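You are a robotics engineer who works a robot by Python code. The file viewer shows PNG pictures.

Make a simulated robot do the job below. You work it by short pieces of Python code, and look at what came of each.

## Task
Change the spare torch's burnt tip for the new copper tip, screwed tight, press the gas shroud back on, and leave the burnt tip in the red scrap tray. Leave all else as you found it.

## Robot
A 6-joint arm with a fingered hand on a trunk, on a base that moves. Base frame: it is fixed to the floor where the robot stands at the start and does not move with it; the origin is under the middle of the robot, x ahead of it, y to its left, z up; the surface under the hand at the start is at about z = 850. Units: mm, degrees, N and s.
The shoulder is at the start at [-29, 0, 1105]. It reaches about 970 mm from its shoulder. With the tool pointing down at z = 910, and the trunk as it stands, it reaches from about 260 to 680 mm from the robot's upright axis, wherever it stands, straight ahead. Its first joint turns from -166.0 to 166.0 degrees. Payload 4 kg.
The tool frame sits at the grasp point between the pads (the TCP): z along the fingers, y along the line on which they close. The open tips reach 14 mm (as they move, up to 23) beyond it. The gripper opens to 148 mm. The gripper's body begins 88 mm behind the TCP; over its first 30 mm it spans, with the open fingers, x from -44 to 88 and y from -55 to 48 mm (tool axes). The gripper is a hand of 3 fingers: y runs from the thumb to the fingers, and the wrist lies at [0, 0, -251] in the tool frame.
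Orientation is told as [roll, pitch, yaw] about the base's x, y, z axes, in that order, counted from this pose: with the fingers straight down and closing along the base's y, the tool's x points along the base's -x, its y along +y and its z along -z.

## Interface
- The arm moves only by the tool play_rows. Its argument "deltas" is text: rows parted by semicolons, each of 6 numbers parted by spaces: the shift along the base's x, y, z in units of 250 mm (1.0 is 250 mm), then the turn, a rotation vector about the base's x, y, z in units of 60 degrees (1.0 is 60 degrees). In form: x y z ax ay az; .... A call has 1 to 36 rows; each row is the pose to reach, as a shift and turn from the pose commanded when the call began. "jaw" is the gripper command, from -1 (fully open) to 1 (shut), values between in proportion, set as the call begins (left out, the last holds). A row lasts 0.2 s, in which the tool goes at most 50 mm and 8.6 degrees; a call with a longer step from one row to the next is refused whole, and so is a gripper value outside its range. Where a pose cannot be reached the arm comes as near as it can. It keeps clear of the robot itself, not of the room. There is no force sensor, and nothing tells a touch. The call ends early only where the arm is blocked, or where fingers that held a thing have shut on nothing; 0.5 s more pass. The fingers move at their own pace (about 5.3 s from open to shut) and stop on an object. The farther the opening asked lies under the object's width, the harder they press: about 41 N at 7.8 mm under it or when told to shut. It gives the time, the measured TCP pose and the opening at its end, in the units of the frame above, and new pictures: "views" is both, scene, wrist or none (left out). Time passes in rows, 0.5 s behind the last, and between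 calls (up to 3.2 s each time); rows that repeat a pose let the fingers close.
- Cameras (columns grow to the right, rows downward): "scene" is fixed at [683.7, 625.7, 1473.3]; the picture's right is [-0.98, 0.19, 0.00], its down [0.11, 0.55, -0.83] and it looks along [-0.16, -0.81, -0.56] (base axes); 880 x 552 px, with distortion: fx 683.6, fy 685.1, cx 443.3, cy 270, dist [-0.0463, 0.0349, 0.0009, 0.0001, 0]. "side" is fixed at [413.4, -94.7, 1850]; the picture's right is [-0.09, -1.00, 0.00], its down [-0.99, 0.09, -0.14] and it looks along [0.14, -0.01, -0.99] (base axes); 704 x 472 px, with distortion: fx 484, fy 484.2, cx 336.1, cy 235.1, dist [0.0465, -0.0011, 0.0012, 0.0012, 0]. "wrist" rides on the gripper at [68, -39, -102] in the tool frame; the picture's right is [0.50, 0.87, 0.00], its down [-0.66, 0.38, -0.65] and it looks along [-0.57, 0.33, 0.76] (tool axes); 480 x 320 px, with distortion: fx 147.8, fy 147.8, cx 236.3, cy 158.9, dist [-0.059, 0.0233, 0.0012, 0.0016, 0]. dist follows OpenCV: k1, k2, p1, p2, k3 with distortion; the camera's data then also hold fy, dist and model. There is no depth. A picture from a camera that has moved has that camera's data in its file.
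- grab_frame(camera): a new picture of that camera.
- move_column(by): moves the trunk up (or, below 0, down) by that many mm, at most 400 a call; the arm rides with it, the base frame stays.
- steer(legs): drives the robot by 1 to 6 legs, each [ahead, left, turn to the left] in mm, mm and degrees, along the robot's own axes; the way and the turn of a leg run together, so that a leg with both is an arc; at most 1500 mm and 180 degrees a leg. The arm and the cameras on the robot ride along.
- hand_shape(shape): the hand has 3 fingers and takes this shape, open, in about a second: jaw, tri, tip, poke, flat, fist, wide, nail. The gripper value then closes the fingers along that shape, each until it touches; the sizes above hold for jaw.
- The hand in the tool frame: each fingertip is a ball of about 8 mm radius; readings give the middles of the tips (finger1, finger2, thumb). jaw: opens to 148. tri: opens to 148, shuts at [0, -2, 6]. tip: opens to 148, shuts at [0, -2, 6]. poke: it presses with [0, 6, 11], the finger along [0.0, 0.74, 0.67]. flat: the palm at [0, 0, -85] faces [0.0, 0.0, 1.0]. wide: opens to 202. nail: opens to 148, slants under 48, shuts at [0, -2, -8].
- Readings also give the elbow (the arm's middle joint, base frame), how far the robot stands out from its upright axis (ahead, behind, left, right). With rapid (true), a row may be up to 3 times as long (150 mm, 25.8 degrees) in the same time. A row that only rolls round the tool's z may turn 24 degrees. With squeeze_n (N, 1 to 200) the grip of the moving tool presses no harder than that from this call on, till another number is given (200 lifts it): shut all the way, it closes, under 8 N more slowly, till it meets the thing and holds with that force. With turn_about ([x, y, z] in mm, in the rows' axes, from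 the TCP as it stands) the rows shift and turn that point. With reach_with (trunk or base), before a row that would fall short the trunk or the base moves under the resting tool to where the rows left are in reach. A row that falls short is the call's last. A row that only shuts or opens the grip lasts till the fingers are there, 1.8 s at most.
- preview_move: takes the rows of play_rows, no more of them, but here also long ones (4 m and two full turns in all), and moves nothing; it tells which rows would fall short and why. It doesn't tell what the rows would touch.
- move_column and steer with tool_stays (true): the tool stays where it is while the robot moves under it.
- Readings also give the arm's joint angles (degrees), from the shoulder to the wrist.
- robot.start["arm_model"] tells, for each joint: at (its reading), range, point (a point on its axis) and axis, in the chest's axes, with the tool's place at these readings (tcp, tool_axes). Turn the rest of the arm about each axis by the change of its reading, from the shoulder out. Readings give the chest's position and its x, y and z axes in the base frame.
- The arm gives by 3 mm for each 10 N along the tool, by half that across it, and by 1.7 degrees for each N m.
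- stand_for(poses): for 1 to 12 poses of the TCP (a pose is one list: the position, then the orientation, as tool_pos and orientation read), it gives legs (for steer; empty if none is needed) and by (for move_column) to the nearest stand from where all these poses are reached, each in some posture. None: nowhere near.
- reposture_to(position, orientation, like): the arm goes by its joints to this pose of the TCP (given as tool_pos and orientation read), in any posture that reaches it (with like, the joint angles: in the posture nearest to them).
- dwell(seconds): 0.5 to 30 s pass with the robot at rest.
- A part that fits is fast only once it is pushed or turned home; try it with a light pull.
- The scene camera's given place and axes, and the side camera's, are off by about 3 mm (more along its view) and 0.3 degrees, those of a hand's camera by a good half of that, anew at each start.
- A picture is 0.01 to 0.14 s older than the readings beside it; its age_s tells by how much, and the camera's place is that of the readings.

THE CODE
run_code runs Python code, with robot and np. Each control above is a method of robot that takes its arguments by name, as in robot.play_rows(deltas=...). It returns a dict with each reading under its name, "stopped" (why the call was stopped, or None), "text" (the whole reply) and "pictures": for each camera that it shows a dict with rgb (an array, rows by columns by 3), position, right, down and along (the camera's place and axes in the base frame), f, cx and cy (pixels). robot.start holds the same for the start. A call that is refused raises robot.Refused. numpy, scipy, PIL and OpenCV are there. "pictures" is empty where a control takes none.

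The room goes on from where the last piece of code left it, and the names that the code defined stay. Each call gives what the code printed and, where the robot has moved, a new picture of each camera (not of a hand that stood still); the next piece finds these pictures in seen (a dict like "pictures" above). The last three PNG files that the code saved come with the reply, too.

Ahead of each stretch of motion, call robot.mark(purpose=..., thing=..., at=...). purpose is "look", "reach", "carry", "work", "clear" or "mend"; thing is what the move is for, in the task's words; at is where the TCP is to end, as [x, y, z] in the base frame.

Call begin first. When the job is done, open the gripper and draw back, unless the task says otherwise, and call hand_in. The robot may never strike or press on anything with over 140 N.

Request:
begin()

```text
The code runs in /workdir/runs/start0.
time: 0.0
tool_pos: [327.8, -109.2, 1198.9]
orientation: [0.0, 0.1, -0.1]
gripper_width: 148.0
shape: jaw
fingertips: [[71.7, 40.0, 5.7], [-71.0, 40.7, 5.8], [0.2, -81.5, 5.5]]
joint angles: [19.8, -9.8, 0.0, 103.2, 3.0, 78.5, -110.2]
elbow: [2.1, 7.7, 1478.8]
trunk travel left (down, up): [-257.0, 60.0]
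robot x, y, heading: [2.4, 0.9, -0.1]
stands out: [411.0, 289.0, 355.0, 260.0]
chest position: [-57.8, -0.7, 1110.6]
chest axes: [[0.9888, 0.0, -0.1491], [0.0, 1.0, 0.0], [0.1491, 0.0, 0.9888]]
at 0 s; pictures: scene, wrist, side
```

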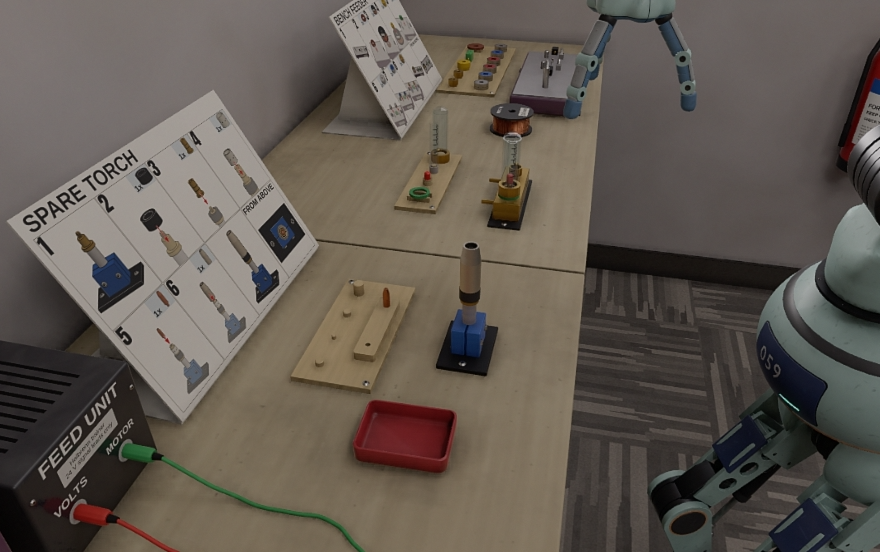

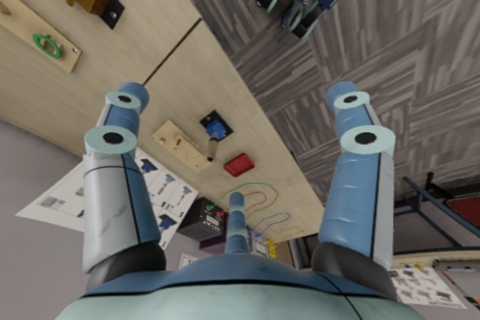

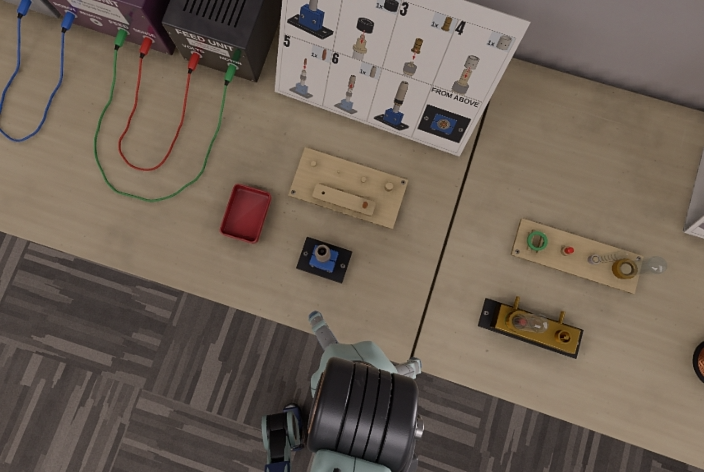

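```python
import cv2, json
from PIL import Image
print(robot.start.keys())
for k,v in robot.start.items():
    if k!='pictures': print(k, v)
for k,v in robot.start['pictures'].items():
    print(k,{a:b for a,b in v.items() if a!='rgb'})
def crop(p,box,s,name):
    im=Image.fromarray(p['rgb'] if isinstance(p,dict) else p).crop(box)
    im=im.resize((int(im.width*s),int(im.height*s)),Image.BICUBIC); im.save(name)
P=robot.start['pictures']
crop(P['scene'],(0,80,330,430),3.5,'a.png')
crop(P['scene'],(280,220,520,480),4.5,'b.png')
crop(P['side'],(205,130,425,300),5.5,'c.png')
```

```text
dict_keys(['stopped', 'text', 'time', 'tool_pos', 'orientation', 'gripper_width', 'shape', 'fingertips', 'joint angles', 'elbow', 'trunk travel left (down, up)', 'robot x, y, heading', 'stands out', 'chest position', 'chest axes', 'pictures', 'arm_model'])
stopped None
text time: 0.0
tool_pos: [327.8, -109.2, 1198.9]
orientation: [0.0, 0.1, -0.1]
gripper_width: 148.0
shape: jaw
fingertips: [[71.7, 40.0, 5.7], [-71.0, 40.7, 5.8], [0.2, -81.5, 5.5]]
joint angles: [19.8, -9.8, 0.0, 103.2, 3.0, 78.5, -110.2]
elbow: [2.1, 7.7, 1478.8]
trunk travel left (down, up): [-257.0, 60.0]
robot x, y, heading: [2.4, 0.9, -0.1]
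stands out: [411.0, 289.0, 355.0, 260.0]
chest position: [-57.8, -0.7, 1110.6]
chest axes: [[0.9888, 0.0, -0.1491], [0.0, 1.0, 0.0], [0.1491, 0.0, 0.9888]]
time 0.0
tool_pos [327.8, -109.2, 1198.9]
orientation [0.0, 0.1, -0.1]
gripper_width 148.0
shape jaw
fingertips [[71.7, 40.0, 5.7], [-71.0, 40.7, 5.8], [0.2, -81.5, 5.5]]
joint angles [19.8, -9.8, 0.0, 103.2, 3.0, 78.5, -110.2]
elbow [2.1, 7.7, 1478.8]
trunk travel left (down, up) [-257.0, 60.0]
robot x, y, heading [2.4, 0.9, -0.1]
stands out [411.0, 289.0, 355.0, 260.0]
chest position [-57.8, -0.7, 1110.6]
chest axes [[0.9888, 0.0, -0.1491], [0.0, 1.0, 0.0], [0.1491, 0.0, 0.9888]]
arm_model {'at': [19.78, -9.8, 0.0, 103.18, 2.95, 78.54, -110.16], 'range': [[-164.0, 164.0], [-84.0, 118.0], [0.0, 0.0], [2.0, 147.0], [-164.0, 164.0], [-115.0, 115.0], [-172.0, 172.0]], 'point': [[30.0, 0.0, -167.5], [30.0, 0.0, 0.0], [12.0, 6.5, 110.7], [5.3, 8.9, 375.4], [111.3, -29.2, 406.8], [332.0, -108.6, 393.0], [342.5, -108.6, 323.8]], 'axis': [[0.0, 0.0, -1.0], [0.3384, 0.941, 0.0], [0.0, 0.0, 0.0], [0.3384, 0.941, 0.0], [0.9394, -0.3378, -0.0589], [0.3408, 0.9387, 0.0514], [0.1494, -0.0001, -0.9888]], 'slides': [False, False, False, False, False, False, False], 'tcp': [369.5, -108.6, 145.1], 'tool_axes': [[-0.9888, 0.0001, -0.1494], [0.0001, 1.0, -0.0001], [0.1494, -0.0001, -0.9888]]}
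scene {'position': array([ 683.7,  625.7, 1473.3]), 'right': array([-0.981,  0.194,  0.   ]), 'down': array([ 0.1083,  0.5474, -0.8298]), 'along': array([-0.161 , -0.8141, -0.558 ]), 'f': 683.6, 'cx': 443.3, 'cy': 270.0, 'fy': 685.1, 'dist': array([-0.0463,  0.0349,  0.0009,  0.0001,  0.    ]), 'model': 'radial', 'age_s': 0.08}
wrist {'position': array([ 259.5, -147. , 1300.7]), 'right': array([-0.5002,  0.8659,  0.0016]), 'down': array([0.6563, 0.378 , 0.653 ]), 'along': array([ 0.5648,  0.3277, -0.7574]), 'f': 147.8, 'cx': 236.3, 'cy': 158.9, 'fy': 147.8, 'dist': array([-0.059 ,  0.0233,  0.0012,  0.0016,  0.    ]), 'model': 'radial', 'age_s': 0.082}
side {'position': array([ 413.4,  -94.7, 1850. ]), 'right': array([-0.0913, -0.9958,  0.    ]), 'down': array([-0.9858,  0.0904, -0.1415]), 'along': array([ 0.1409, -0.0129, -0.9899]), 'f': 484.0, 'cx': 336.1, 'cy': 235.1, 'fy': 484.2, 'dist': array([ 0.0465, -0.0011,  0.0012,  0.0012,  0.    ]), 'model': 'radial', 'age_s': 0.104}
at 0 s; pictures: a.png, b.png, c.png
```

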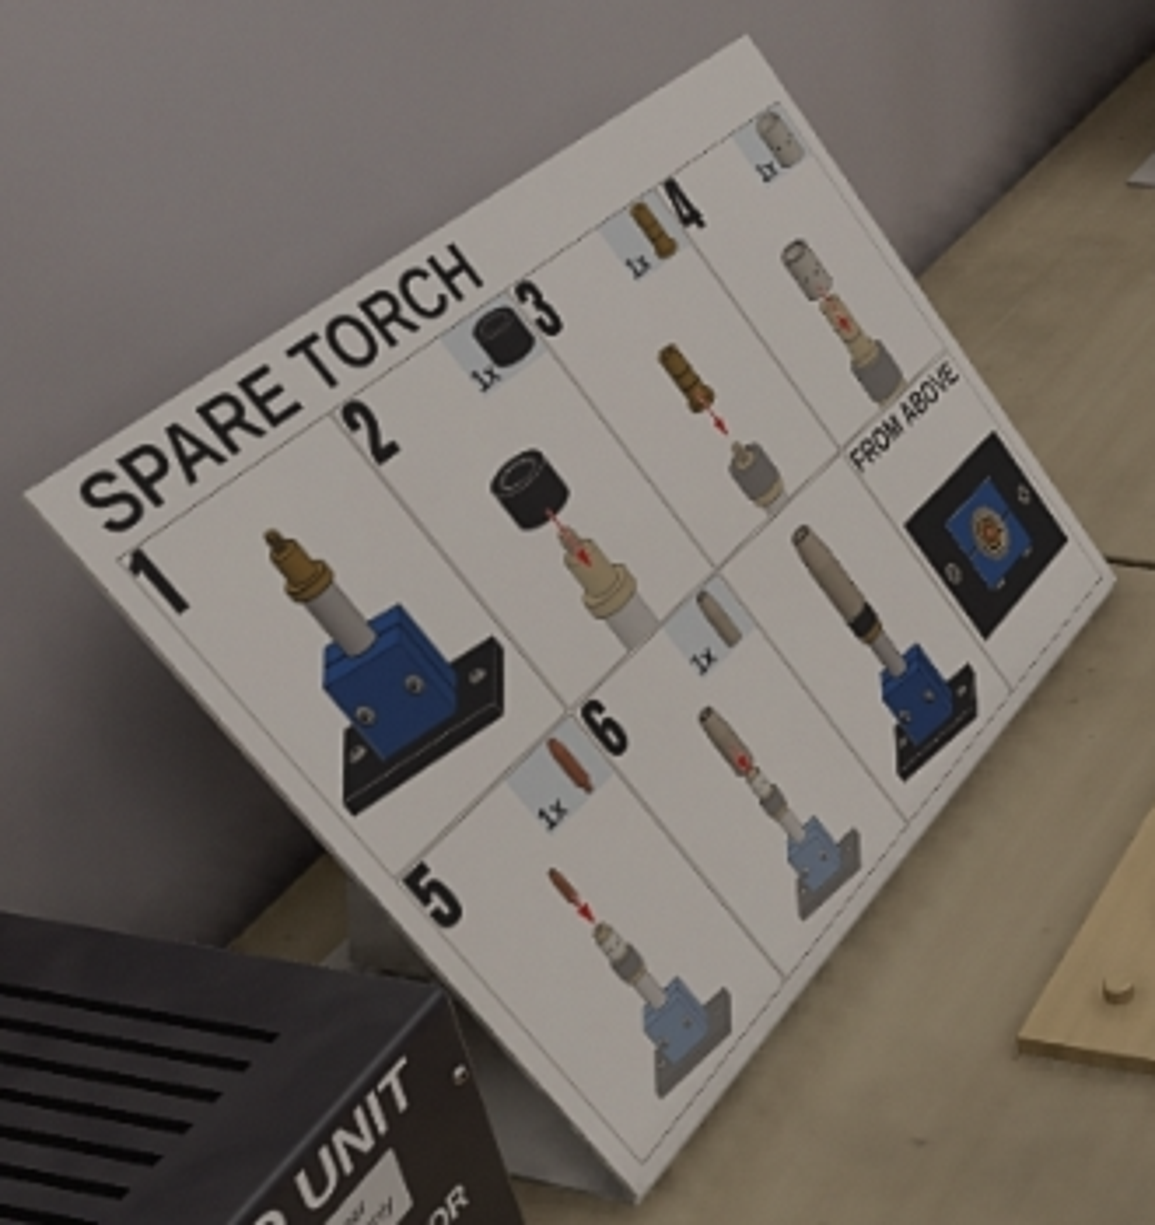

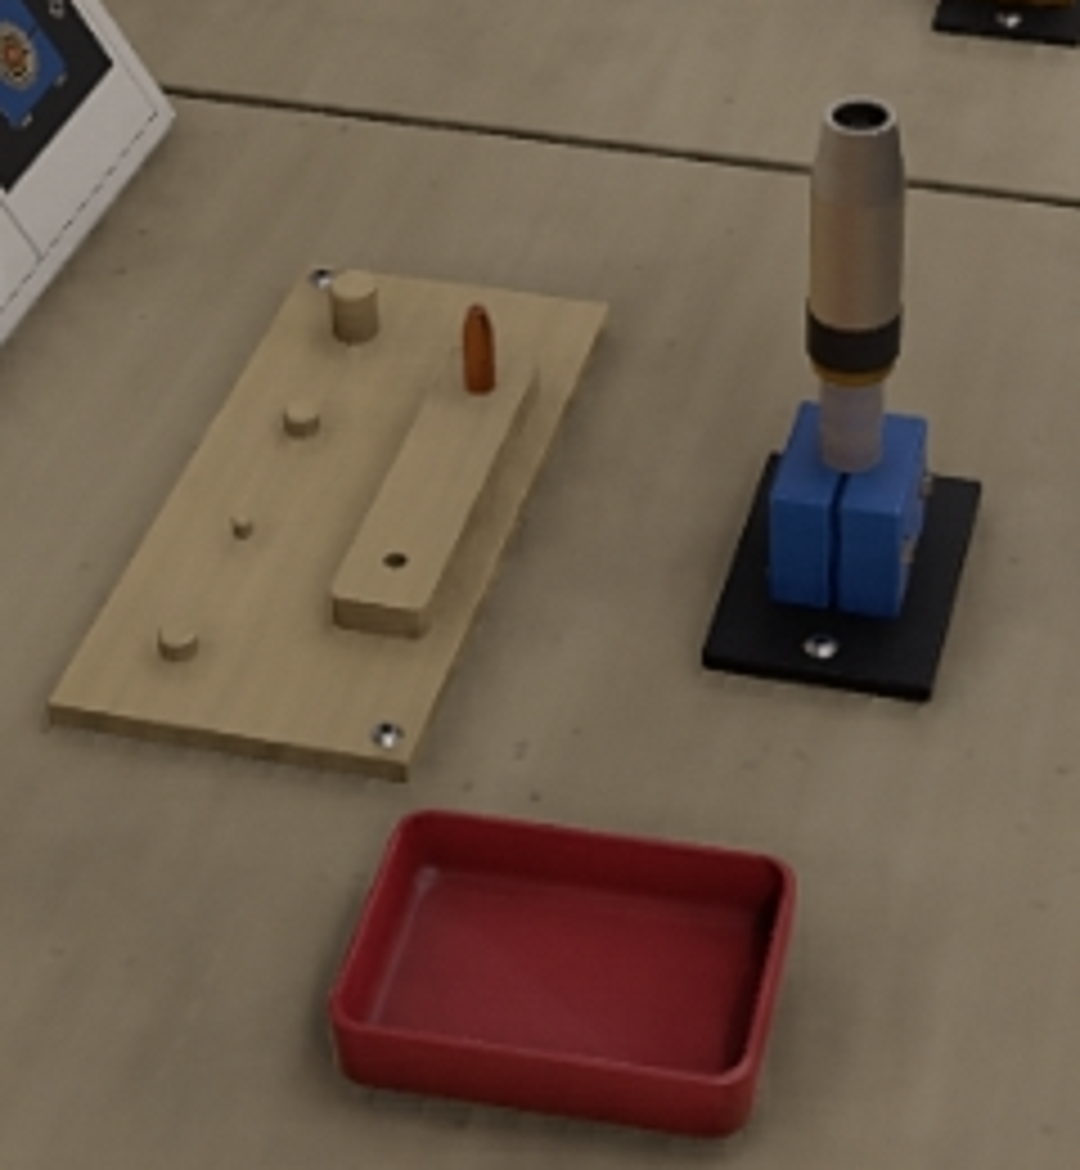

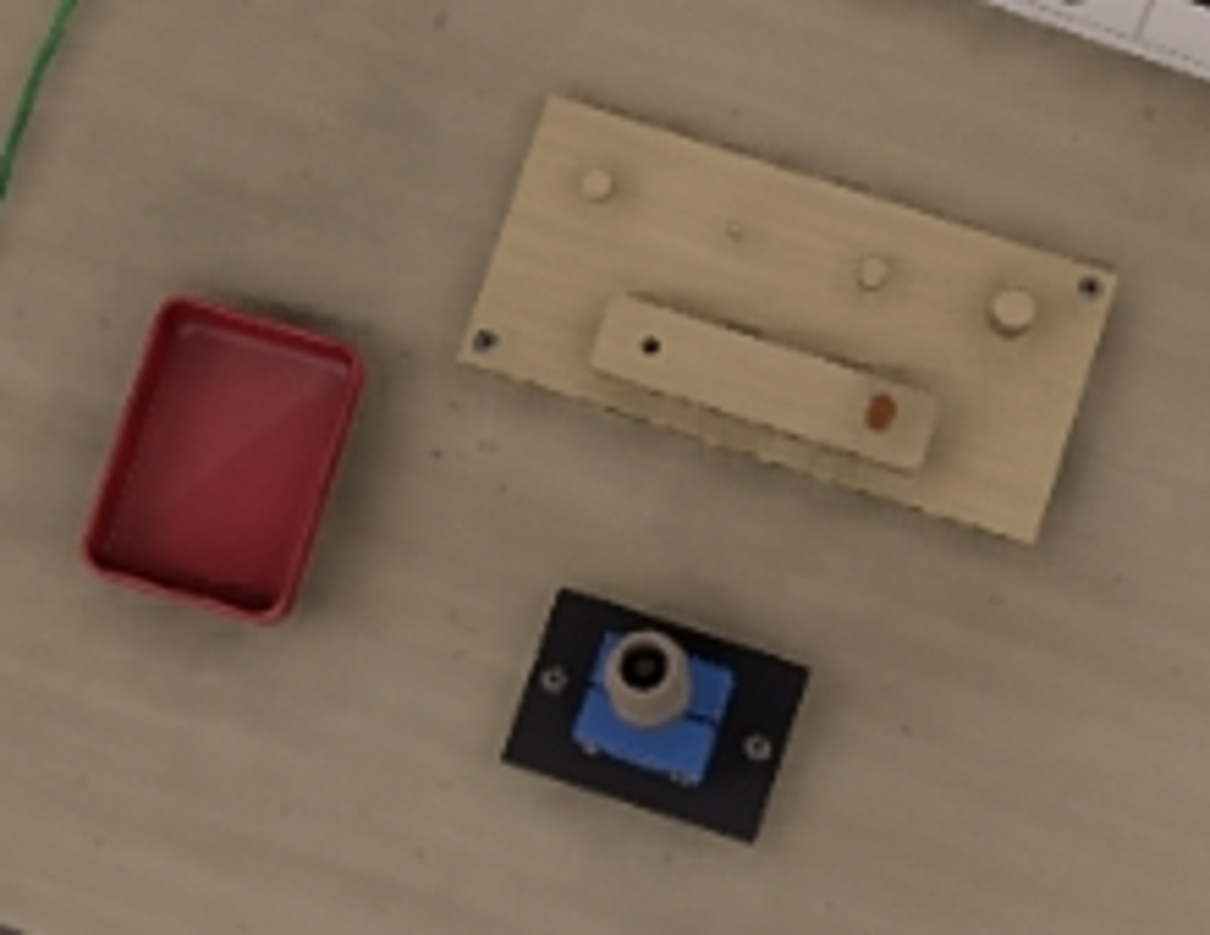

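```python
from scipy.spatial.transform import Rotation as Rot
from scipy.optimize import least_squares
np.set_printoptions(precision=2,suppress=True)
def K(c): return np.array([[c['f'],0,c['cx']],[0,c.get('fy',c['f']),c['cy']],[0,0,1.]])
def Rc(c):
    M=np.array([c['right'],c['down'],c['along']],float)
    u,s,vt=np.linalg.svd(M); return u@vt
def ray(c,uv):
    n=cv2.undistortPointsIter(np.array([[uv]],float),K(c),np.array(c['dist'],float),None,None,(3,100,1e-9))[0,0]
    d=Rc(c).T@np.array([n[0],n[1],1.]); return np.array(c['position'],float),d/np.linalg.norm(d)
def proj(c,X):
    X=np.atleast_2d(np.array(X,float)); Xc=(X-c['position'])@Rc(c).T
    uv,_=cv2.projectPoints(Xc,np.zeros(3),np.zeros(3),K(c),np.array(c['dist'],float)); uv=uv[:,0]
    return uv[0] if len(uv)==1 else uv
def tri(*obs):
    A=np.zeros((3,3));b=np.zeros(3);rs=[]
    for c,uv in obs:
        o,d=ray(c,uv);M=np.eye(3)-np.outer(d,d);A+=M;b+=M@o;rs.append((o,M))
    X=np.linalg.solve(A,b); return X,np.array([np.linalg.norm(M@(X-o)) for o,M in rs])
def onz(c,uv,z):
    o,d=ray(c,uv); return o+d*(z-o[2])/d[2]
def avg(cam,n=8):
    ims=[]
    for i in range(n):
        r=robot.grab_frame(camera=cam); p=r['pictures'][cam]; ims.append(p['rgb'].astype(float))
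    p=dict(p); p['f32']=np.mean(ims,0); p['rgb']=np.clip(p['f32']+.5,0,255).astype(np.uint8); p['sd']=np.std(ims,0).mean(); return p
def zoom(p,box,s,name,gain=1.4,pts=(),grid=10):
    from PIL import ImageDraw
    a=p['f32'] if 'f32' in p else p['rgb'].astype(float)
    x0,y0,x1,y1=box
    a=cv2.resize(a[y0:y1,x0:x1].astype(np.float32),None,fx=s,fy=s,interpolation=cv2.INTER_CUBIC)
    im=Image.fromarray(np.clip(a*gain,0,255).astype(np.uint8)); d=ImageDraw.Draw(im)
    if grid:
        for x in range((x0//grid+1)*grid,x1,grid):
            X=(x-x0+.5)*s; d.line([X,0,X,8],fill='yellow'); d.text((X+2,8),str(x),fill='yellow')
        for y in range((y0//grid+1)*grid,y1,grid):
            Y=(y-y0+.5)*s; d.line([0,Y,8,Y],fill='yellow'); d.text((10,Y-5),str(y),fill='yellow')
    for u,v in pts:
        X=(u-x0+.5)*s;Y=(v-y0+.5)*s; d.ellipse([X-1.5,Y-1.5,X+1.5,Y+1.5],fill='lime')
    if name: im.save(name)
    return im
S0=avg('scene'); D0=avg('side'); W0=avg('wrist')
print(S0['sd'],D0['sd'],W0['sd'], robot.grab_frame(camera='side')['text'])
zoom(S0,(430,232,510,382),8,'a.png')
zoom(D0,(290,230,360,290),14,'b.png')
zoom(S0,(310,270,420,395),9,'c.png')
```

```text
0.6905611490287236 0.6902858297319474 3.868866551766525 taken
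at 0 s; pictures: a.png, b.png, c.png
```

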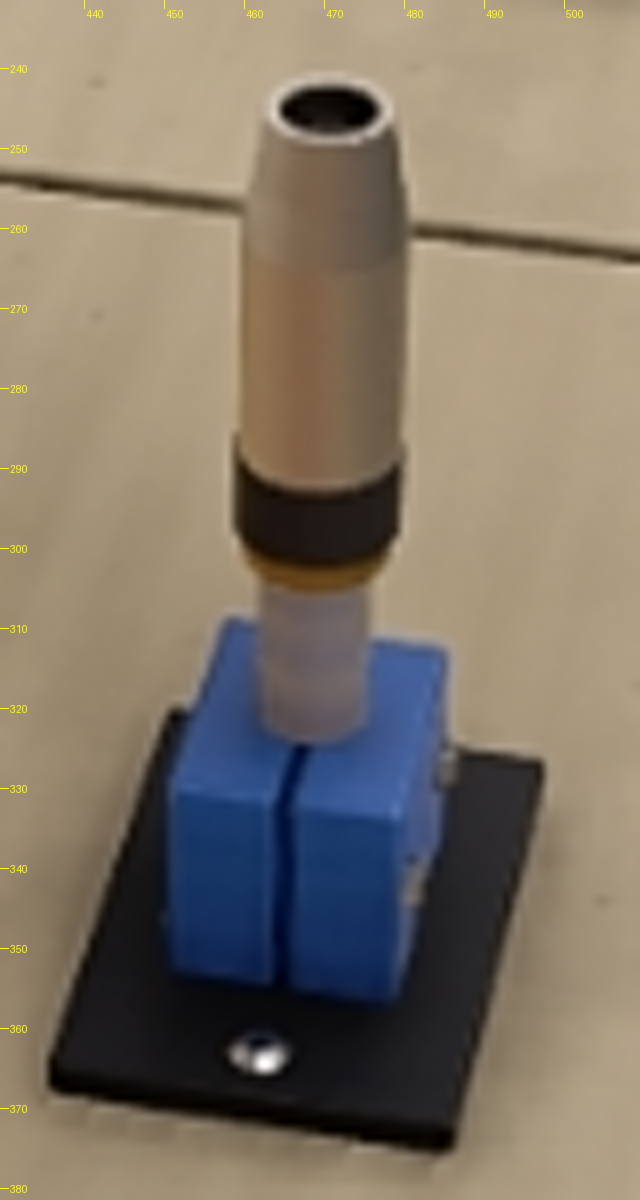

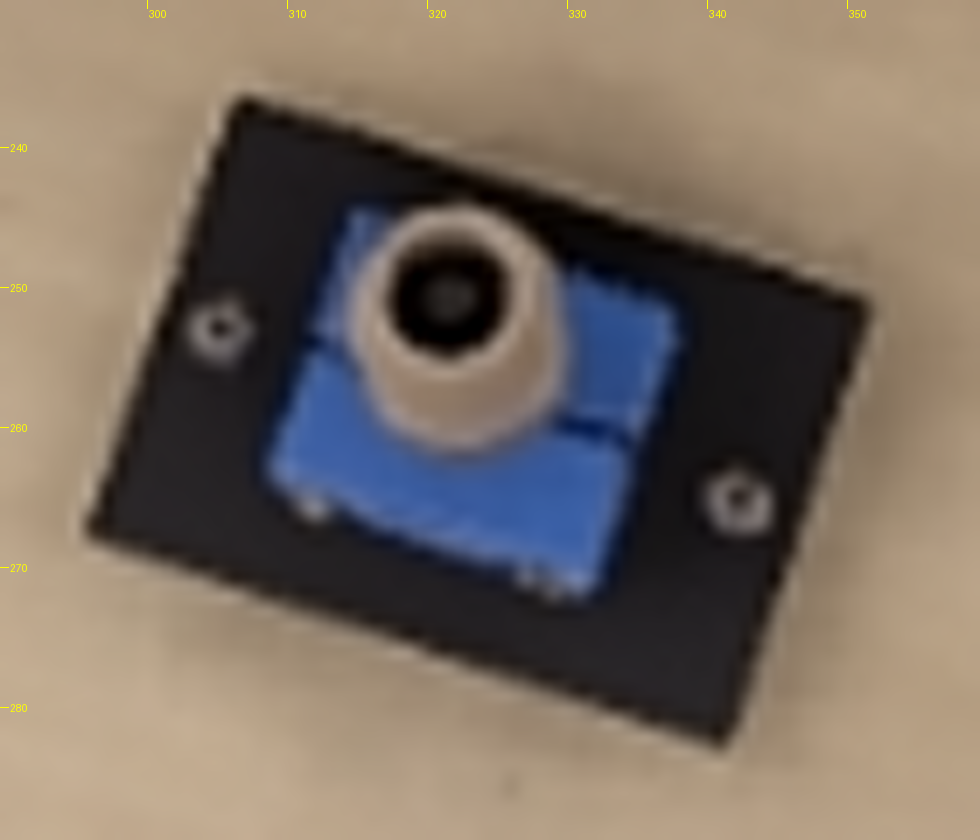

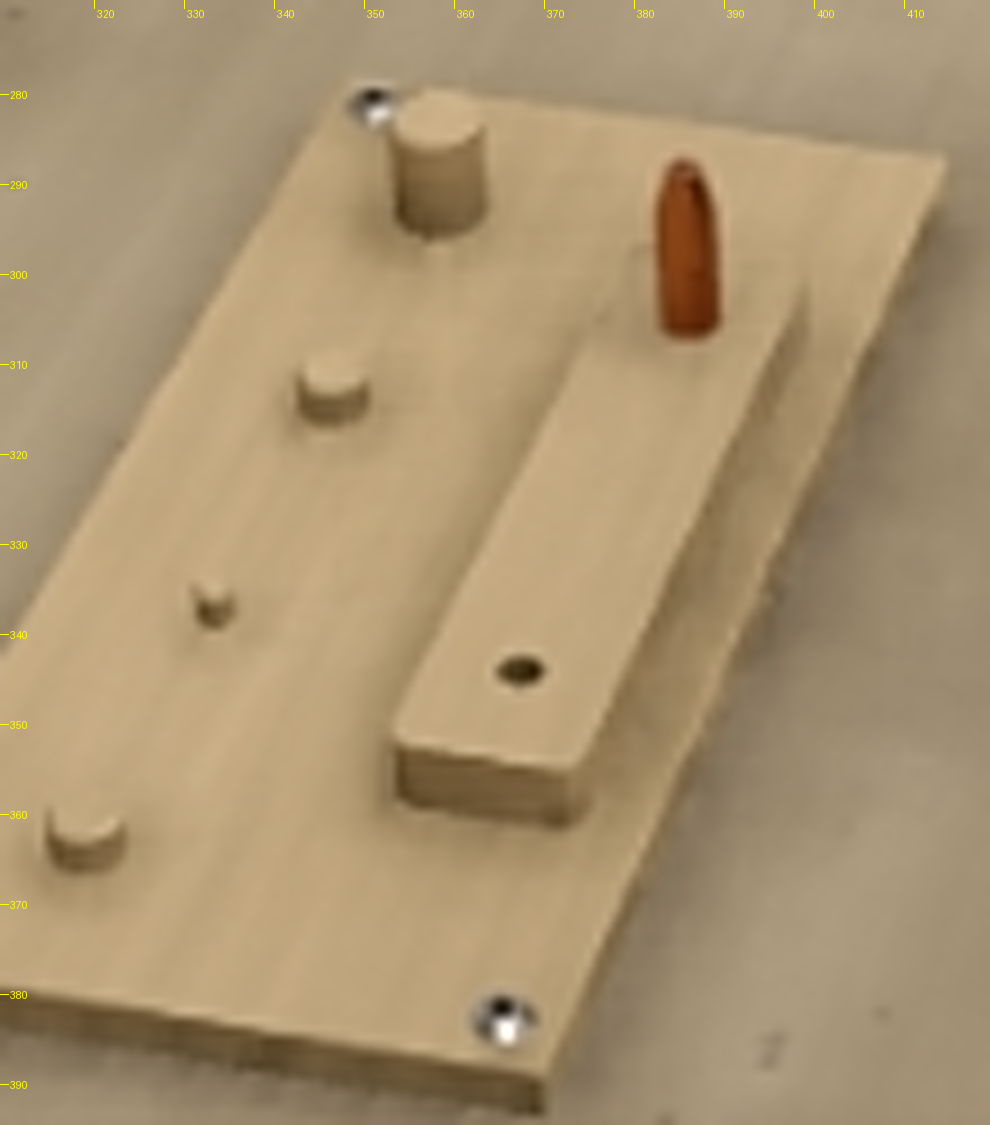

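```python
def zp(box,s,X,Y): return (box[0]+X/s-.5, box[1]+Y/s-.5)
zoom(D0,(285,142,415,232),9,'a.png')
zoom(W0,(130,90,290,200),7,'b.png')
A=lambda X,Y: zp((430,232),8,X,Y); B=lambda X,Y: zp((290,230),14,X,Y); C=lambda X,Y: zp((310,270),9,X,Y); E=lambda X,Y: zp((205,130),5.5,X,Y)
feat={'shroudtop':(A(329,109),B(448,298)),
'screwL':(A(260,1050),B(219,329)),
'plate_c1':(A(49,1080),B(238,97)),
'plate_c2':(A(455,1137),B(85,533)),
'plate_c3':(A(546,763),B(726,748)),
'hole':(C(520,670),E(651,346)),
'bscrew1':(C(503,1012),E(485,341)),
'bscrew2':(C(373,100),E(1089,287)),
'bigpeg':(C(437,119),E(1013,309)),
'peg2':(C(331,375),E(872,271)),
'peg4':(C(85,820),E(597,184)),
'tiptop':(C(683,167),E(882,405)),
'bc':(C(946,157),E(1034,542)),
}
for k,(a,b) in feat.items(): print(k,*tri((S0,a),(D0,b)))
```

```text
shroudtop [ 507.96  -78.52 1022.86] [1.7 1.7]
screwL [524.51 -41.61 863.64] [1.84 1.84]
plate_c1 [559.22 -46.92 858.33] [1.89 1.89]
plate_c2 [496.73 -19.39 859.33] [1.65 1.65]
plate_c3 [ 457.07 -109.85  860.48] [1.76 1.76]
hole [644.83 -88.84 876.52] [2.05 2.05]
bscrew1 [654.61 -26.4  866.58] [1.84 1.84]
bscrew2 [ 653.94 -255.63  867.82] [1.59 1.59]
bigpeg [ 644.45 -224.04  884.18] [1.82 1.82]
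peg2 [ 667.05 -174.36  871.15] [1.8 1.8]
peg4 [710.71 -73.83 870.93] [2.11 2.11]
tiptop [ 608.44 -170.3   906.86] [2.17 2.17]
bc [ 559.1  -224.97  864.22] [1.4 1.4]
at 0 s; pictures: a.png, b.png
```

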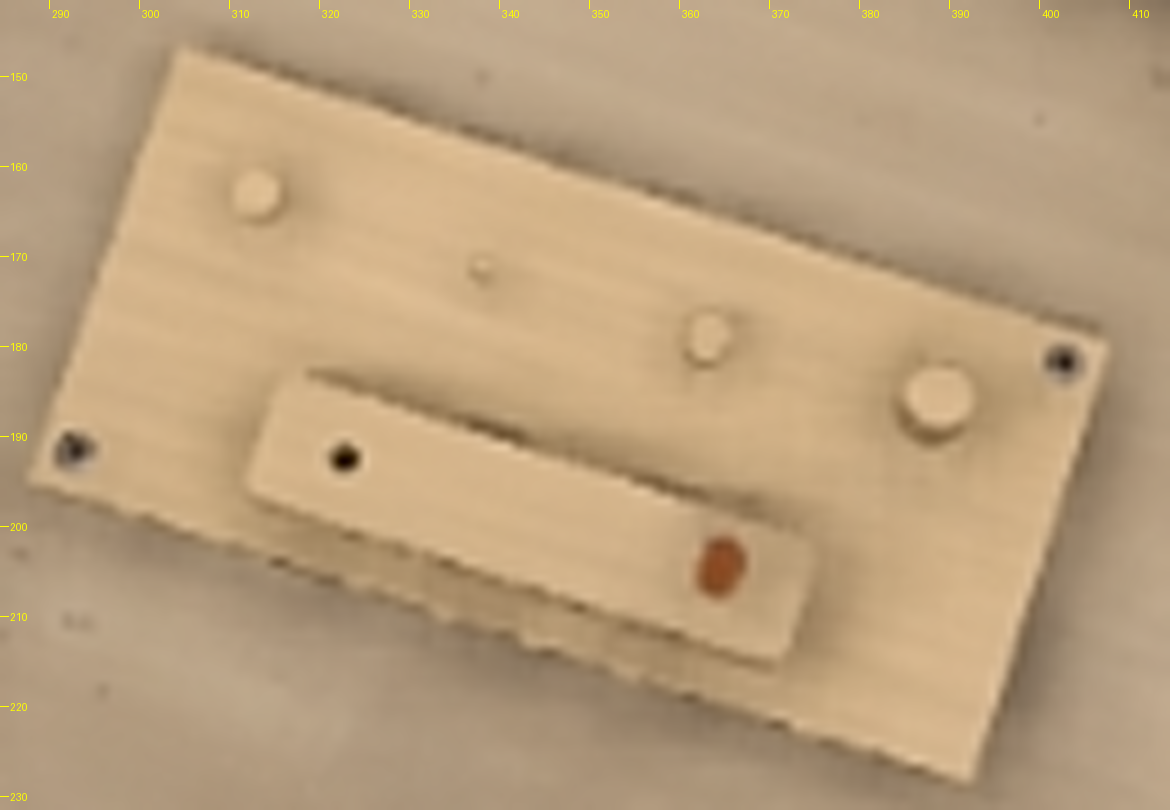

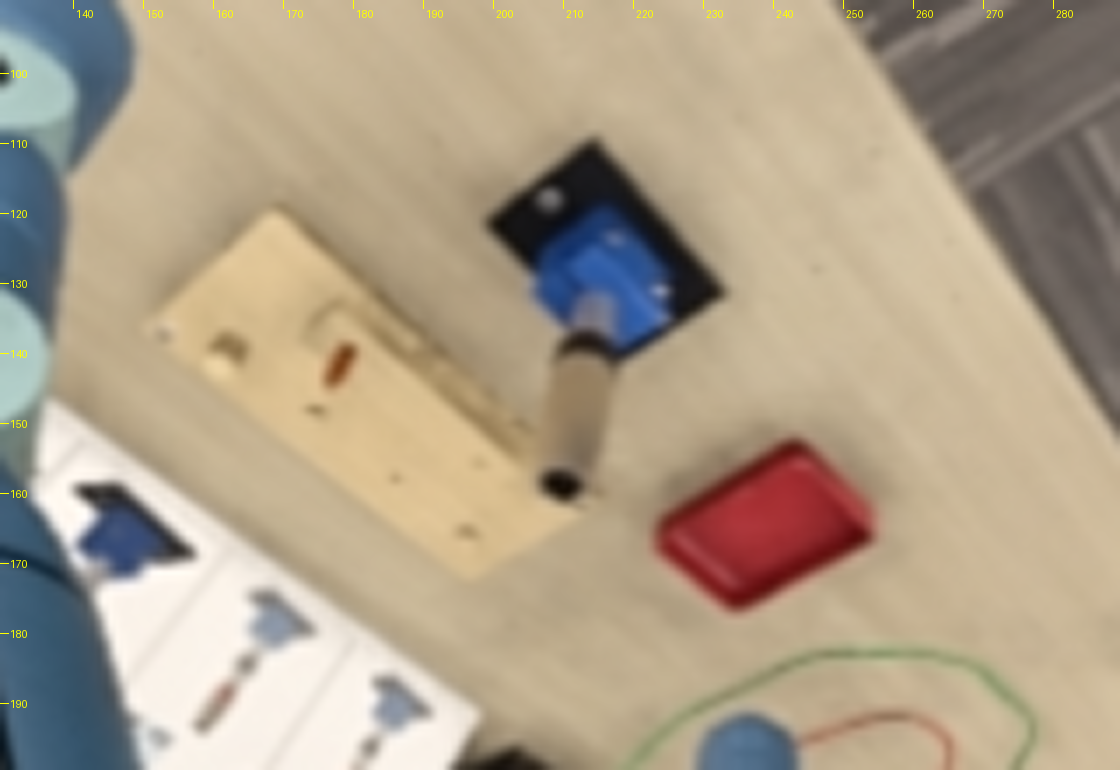

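```python
F=lambda X,Y: zp((285,142),9,X,Y); G=lambda X,Y: zp((130,90),7,X,Y)
obs=[] # (camkind, cam, name, uv, sigma)
feat['hole']=(C(520,670),F(344,458)); feat['bscrew1']=(C(503,1012),F(75,450)); feat['bscrew2']=(C(373,100),F(1064,362)); feat['bigpeg']=(C(437,119),F(939,395)); feat['tiptop']=(C(683,167),F(725,550)); feat['bc']=(C(946,157),F(972,783))
for k,(a,b) in feat.items():
    obs.append(('scene',S0,k,a,.4)); obs.append(('side',D0,k,b,.4))
for k,uv in {'shroudtop':G(561,485),'plate_c2':G(727,293),'plate_c3':G(593,140),'bigpeg':G(222,366),'tiptop':G(331,386),'bscrew2':G(165,335),'bc':G(275,206)}.items():
    obs.append(('wrist',W0,k,uv,.5))
def corr(c,d):
    c=dict(c); R=Rc(c); c['position']=np.array(c['position'])+R.T@d[:3]
    R2=Rot.from_rotvec(np.radians(d[3:6])).as_matrix()@R
    c['right'],c['down'],c['along']=R2; return c
kinds=['scene','side','wrist']
def bundle(obs,known={}):
    names=sorted({o[2] for o in obs})
    X0=[known[n][0] if n in known else tri(*[(o[1],o[3]) for o in obs if o[2]==n])[0] for n in names]
    sig=np.array([2,2,4,.2,.2,.2]*2+[1.1,1.1,2,.12,.12,.12])
    def f(x):
        d=x[:18].reshape(3,6); X=dict(zip(names,x[18:].reshape(-1,3))); r=[x[:18]/sig]
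        for kd,c,n,uv,s in obs: r.append((proj(corr(c,d[kinds.index(kd)]),X[n])-uv)/s)
        for n,(p,s) in known.items(): r.append((X[n]-p)/s)
        return np.concatenate(r)
    r=least_squares(f,np.concatenate([np.zeros(18),np.ravel(X0)]),loss='soft_l1')
    return dict(zip(kinds,r.x[:18].reshape(3,6))),dict(zip(names,r.x[18:].reshape(-1,3))),r
dc,X,r=bundle(obs); print(dc); 
for k in X: print(k,X[k])
print(np.abs(r.fun).max())
Sc=corr(S0,dc['scene'])
T=X['shroudtop']
for z in range(940,1030,5): print(z,proj(Sc,[T[0],T[1],z]),proj(Sc,[T[0]+13*.24,T[1]+13*.97,z]))
p0=np.array(robot.start['tool_pos'])
def rowstr(rows): return '; '.join(' '.join('%.5f'%v for v in r) for r in rows)
def prev(pts,p0,y0):
    return robot.preview_move(deltas=rowstr([list((np.array(p[:3])-p0)/250)+[0,0,(p[3]-y0)/60] for p in pts]))['text']
print(prev([[508,-78,1060,-134],[508,-78,985,-134],[508,-78,1075,-134],[644,-224,940,-134],[644,-224,900,-134]],p0,0))
print(prev([[508,-78,1060,-134],[608,-170,950,-134],[608,-170,895,-134]],p0,0))
```

```text
{'scene': array([ 1.18,  0.85,  0.13,  0.18, -0.13,  0.09]), 'side': array([ 0.97,  0.29, -1.29,  0.08, -0.29, -0.14]), 'wrist': array([-0.14,  0.39,  0.54,  0.06,  0.01,  0.03])}
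bc [ 555.69 -232.12  853.68]
bigpeg [ 642.71 -231.41  874.02]
bscrew1 [653.04 -31.74 856.62]
bscrew2 [ 652.   -263.9   856.93]
hole [643.2  -94.18 867.14]
peg2 [ 665.43 -181.03  861.05]
peg4 [709.84 -79.6  861.02]
plate_c1 [556.62 -51.81 848.82]
plate_c2 [493.39 -23.77 850.02]
plate_c3 [ 453.32 -114.95  851.14]
screwL [521.57 -46.27 854.36]
shroudtop [ 505.29  -82.77 1016.12]
tiptop [ 606.69 -176.95  897.44]
1.4497612019411115
940 [469.2  294.06] [469.05 299.93]
945 [469.29 290.98] [469.14 296.84]
950 [469.38 287.89] [469.23 293.72]
955 [469.47 284.77] [469.33 290.59]
960 [469.56 281.64] [469.42 287.44]
965 [469.66 278.49] [469.51 284.26]
970 [469.75 275.31] [469.61 281.07]
975 [469.84 272.12] [469.7  277.86]
980 [469.94 268.91] [469.8  274.62]
985 [470.03 265.67] [469.89 271.37]
990 [470.13 262.42] [469.99 268.09]
995 [470.22 259.14] [470.08 264.79]
1000 [470.32 255.85] [470.18 261.47]
1005 [470.42 252.53] [470.28 258.13]
1010 [470.52 249.19] [470.38 254.77]
1015 [470.61 245.83] [470.48 251.38]
1020 [470.71 242.45] [470.58 247.97]
1025 [470.81 239.04] [470.68 244.54]
every row is in reach
fingertips at the last pose, as now bent (base frame): [[723.0, -201.0, 893.0], [624.0, -303.0, 894.0], [585.0, -166.0, 893.0]]
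every row is in reach
fingertips at the last pose, as now bent (base frame): [[687.0, -147.0, 888.0], [588.0, -249.0, 889.0], [549.0, -112.0, 888.0]]
at 0 s; pictures: scene, wrist, side
```

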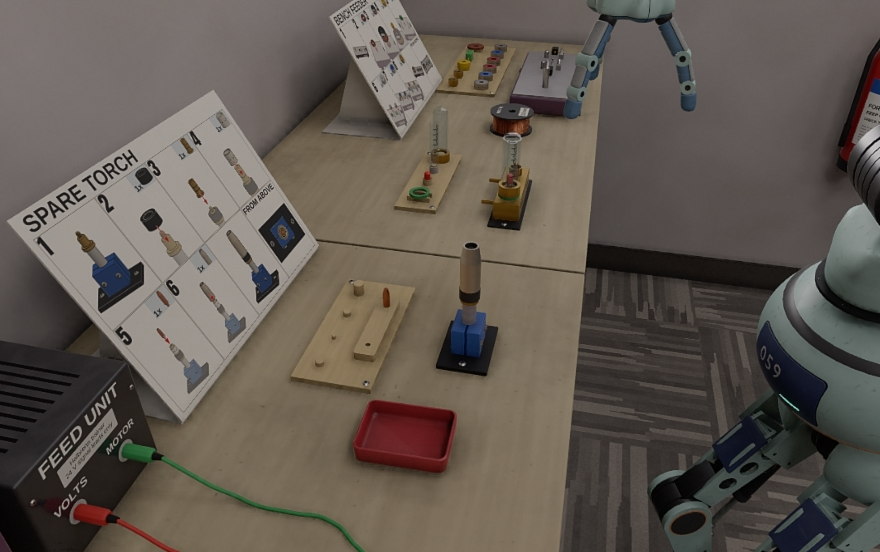

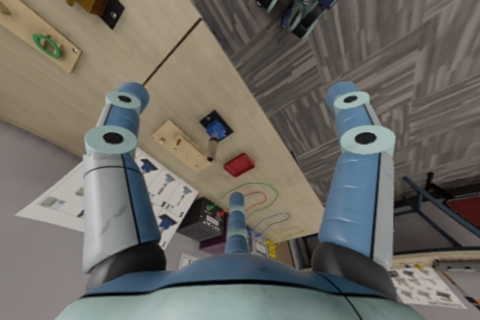

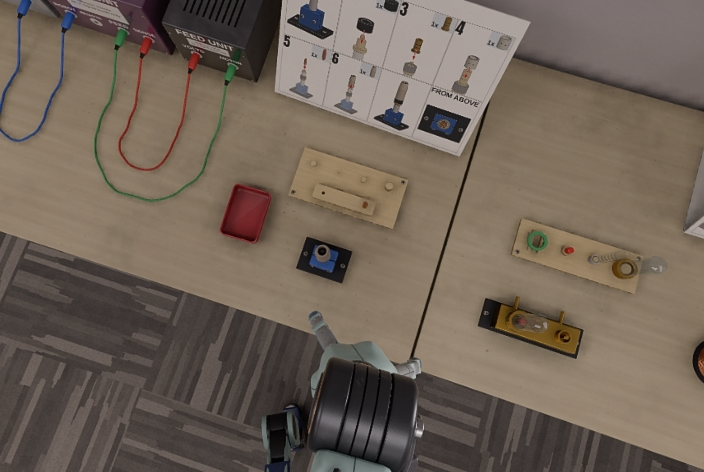

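```python
cmd=np.array([*robot.start['tool_pos'],0.0])   # x y z yaw as commanded
log=[]
def jw(w): return float(np.clip(1-w/74.,-1,1))
def show(r):
    ft=np.array(r['fingertips'])
    A=np.c_[2*ft[:,:2],np.ones(3)]; s=np.linalg.solve(A,(ft[:,:2]**2).sum(1))
    print('t',r['time'],'stop',r['stopped'],'cmd',cmd,'pos',r['tool_pos'],'ori',r['orientation'],'w',r['gripper_width'],'\n   tips',r['fingertips'],'ctr',s[:2],'rad %.2f'%np.sqrt(s[2]+s[0]**2+s[1]**2),'\n   j',r['joint angles'],'chest',r['chest position'])
def play(poses,quiet=False,**kw):
    global cmd
    poses=np.array(poses,float)
    rows=[list((p[:3]-cmd[:3])/250)+[0,0,(p[3]-cmd[3])/60] for p in poses]
    r=robot.play_rows(deltas=rowstr(rows),**kw)
    cmd=poses[-1].copy(); log.append((cmd.copy(),r))
    if not quiet: show(r)
    if r['stopped']: print(r['text'])
    return r
def ease(n,a=.3):
    t=(np.arange(n)+.5)/n; v=np.minimum(1,np.minimum(t,1-t)/a+.15); return np.cumsum(v)/v.sum()
def bez(ctrl,n,a=.25,start=None):
    from math import comb
    c=np.array([cmd if start is None else start]+[np.array(q,float) for q in ctrl]); m=len(c)-1
    return [sum(comb(m,i)*t**i*(1-t)**(m-i)*c[i] for i in range(m+1)) for t in ease(n,a)]
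def steps(ps):
    d=np.diff(np.array([cmd]+list(ps)),axis=0); return len(ps),np.linalg.norm(d[:,:3],axis=1).max(),np.abs(d[:,3]).max()
ps=bez([[495,-84,1170,-67],[505.5,-82,1048,-134]],20,.2); print(steps(ps))
robot.mark(purpose='reach',thing='gas shroud',at=[505.5,-82,985])
r=play(ps,jaw=jw(50))
S1=avg('scene');W1=avg('wrist',16);D1=avg('side',2)
zoom(W1,(160,80,320,240),6,'a.png',gain=1.1); zoom(S1,(410,130,530,330),5,'b.png')
```

```text
(20, np.float64(18.10020466289563), np.float64(7.813411078717209))
t 4.5 stop None cmd [ 505.5  -82.  1048.  -134. ] pos [505.9, -81.9, 1047.8] ori [0.1, 0.1, -133.9] w 48.8 
   tips [[27.8, 15.5, 6.2], [-27.7, 16.1, 6.9], [0.0, -33.6, 6.2]] ctr [-0.13 -1.1 ] rad 32.50 
   j [9.2, 20.4, 0.0, 86.9, 1.6, 64.1, 34.2] chest [-57.8, -0.7, 1110.6]
at 4 s; pictures: scene, wrist, side, a.png, b.png
```

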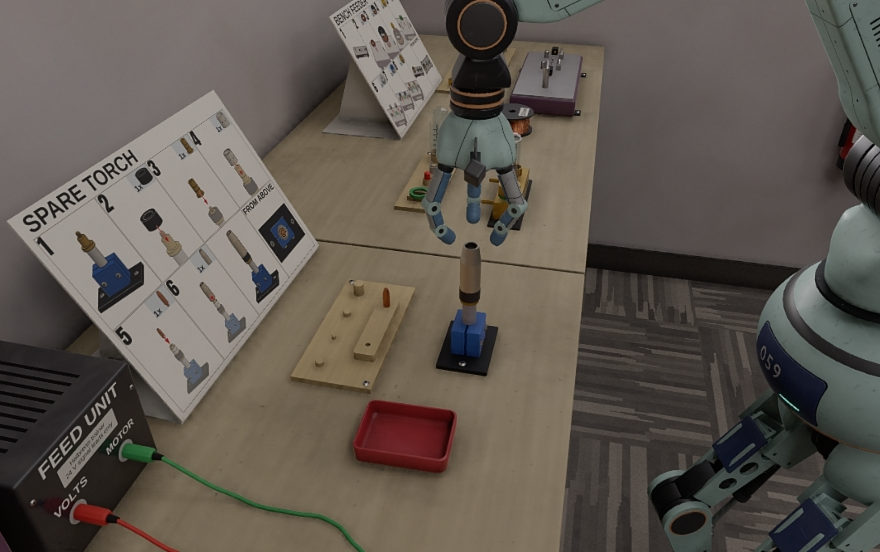

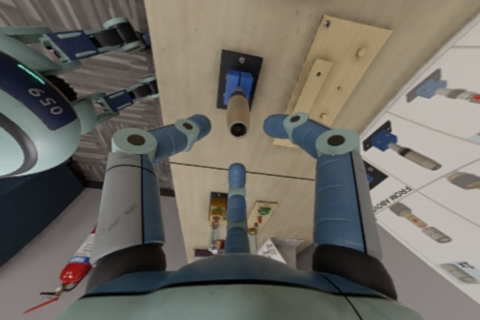

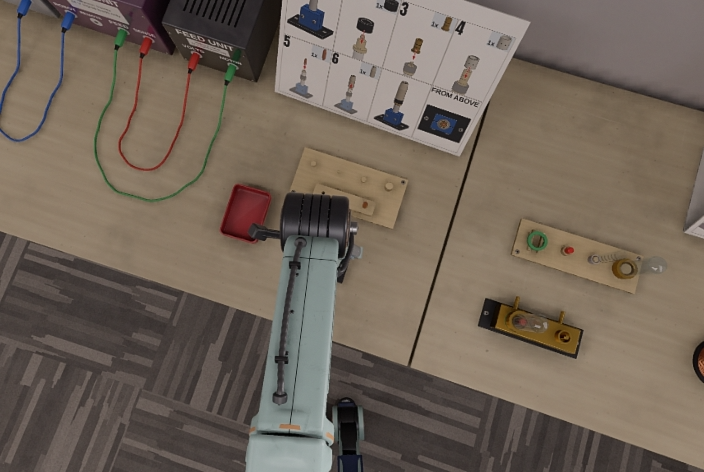

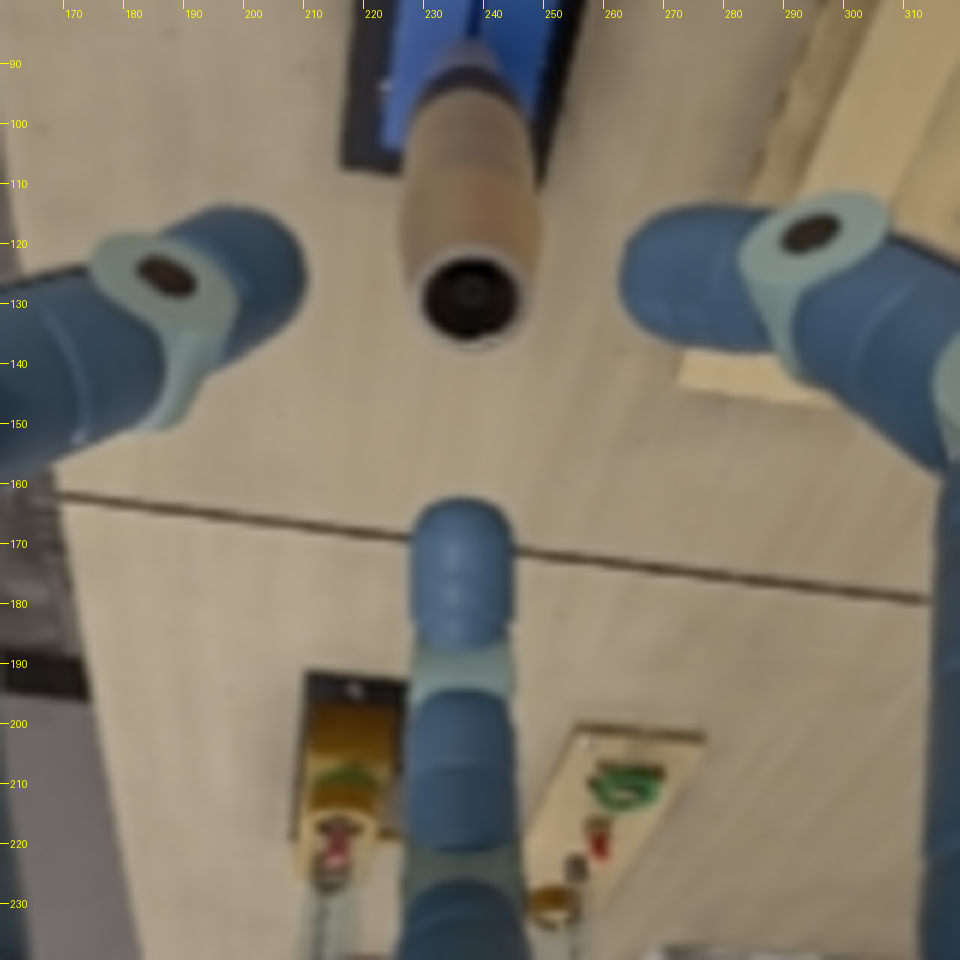

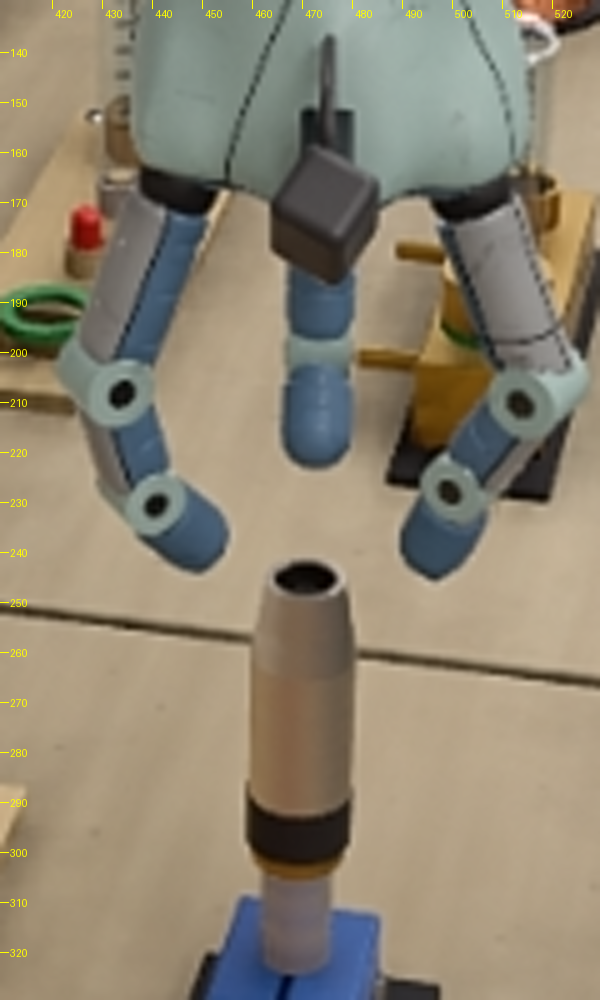

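```python
zoom(W1,(205,35,285,150),9,'a.png',gain=1.2); zoom(W1,(265,5,400,155),7,'b.png',gain=1.1)
Wc=corr(W1,dc['wrist'])
for k in X: print(k,proj(Wc,X[k]))
```

```text
bc [271.56 145.38]
bigpeg [311.44 143.05]
bscrew1 [323.78  30.22]
bscrew2 [311.61 148.85]
hole [315.97  77.52]
peg2 [321.97 118.35]
peg4 [357.68  56.86]
plate_c1 [261.69  61.67]
plate_c2 [221.99  53.57]
plate_c3 [216.55 109.79]
screwL [241.35  64.11]
shroudtop [237.53 132.3 ]
tiptop [299.2 131.1]
at 4 s; pictures: a.png, b.png
```

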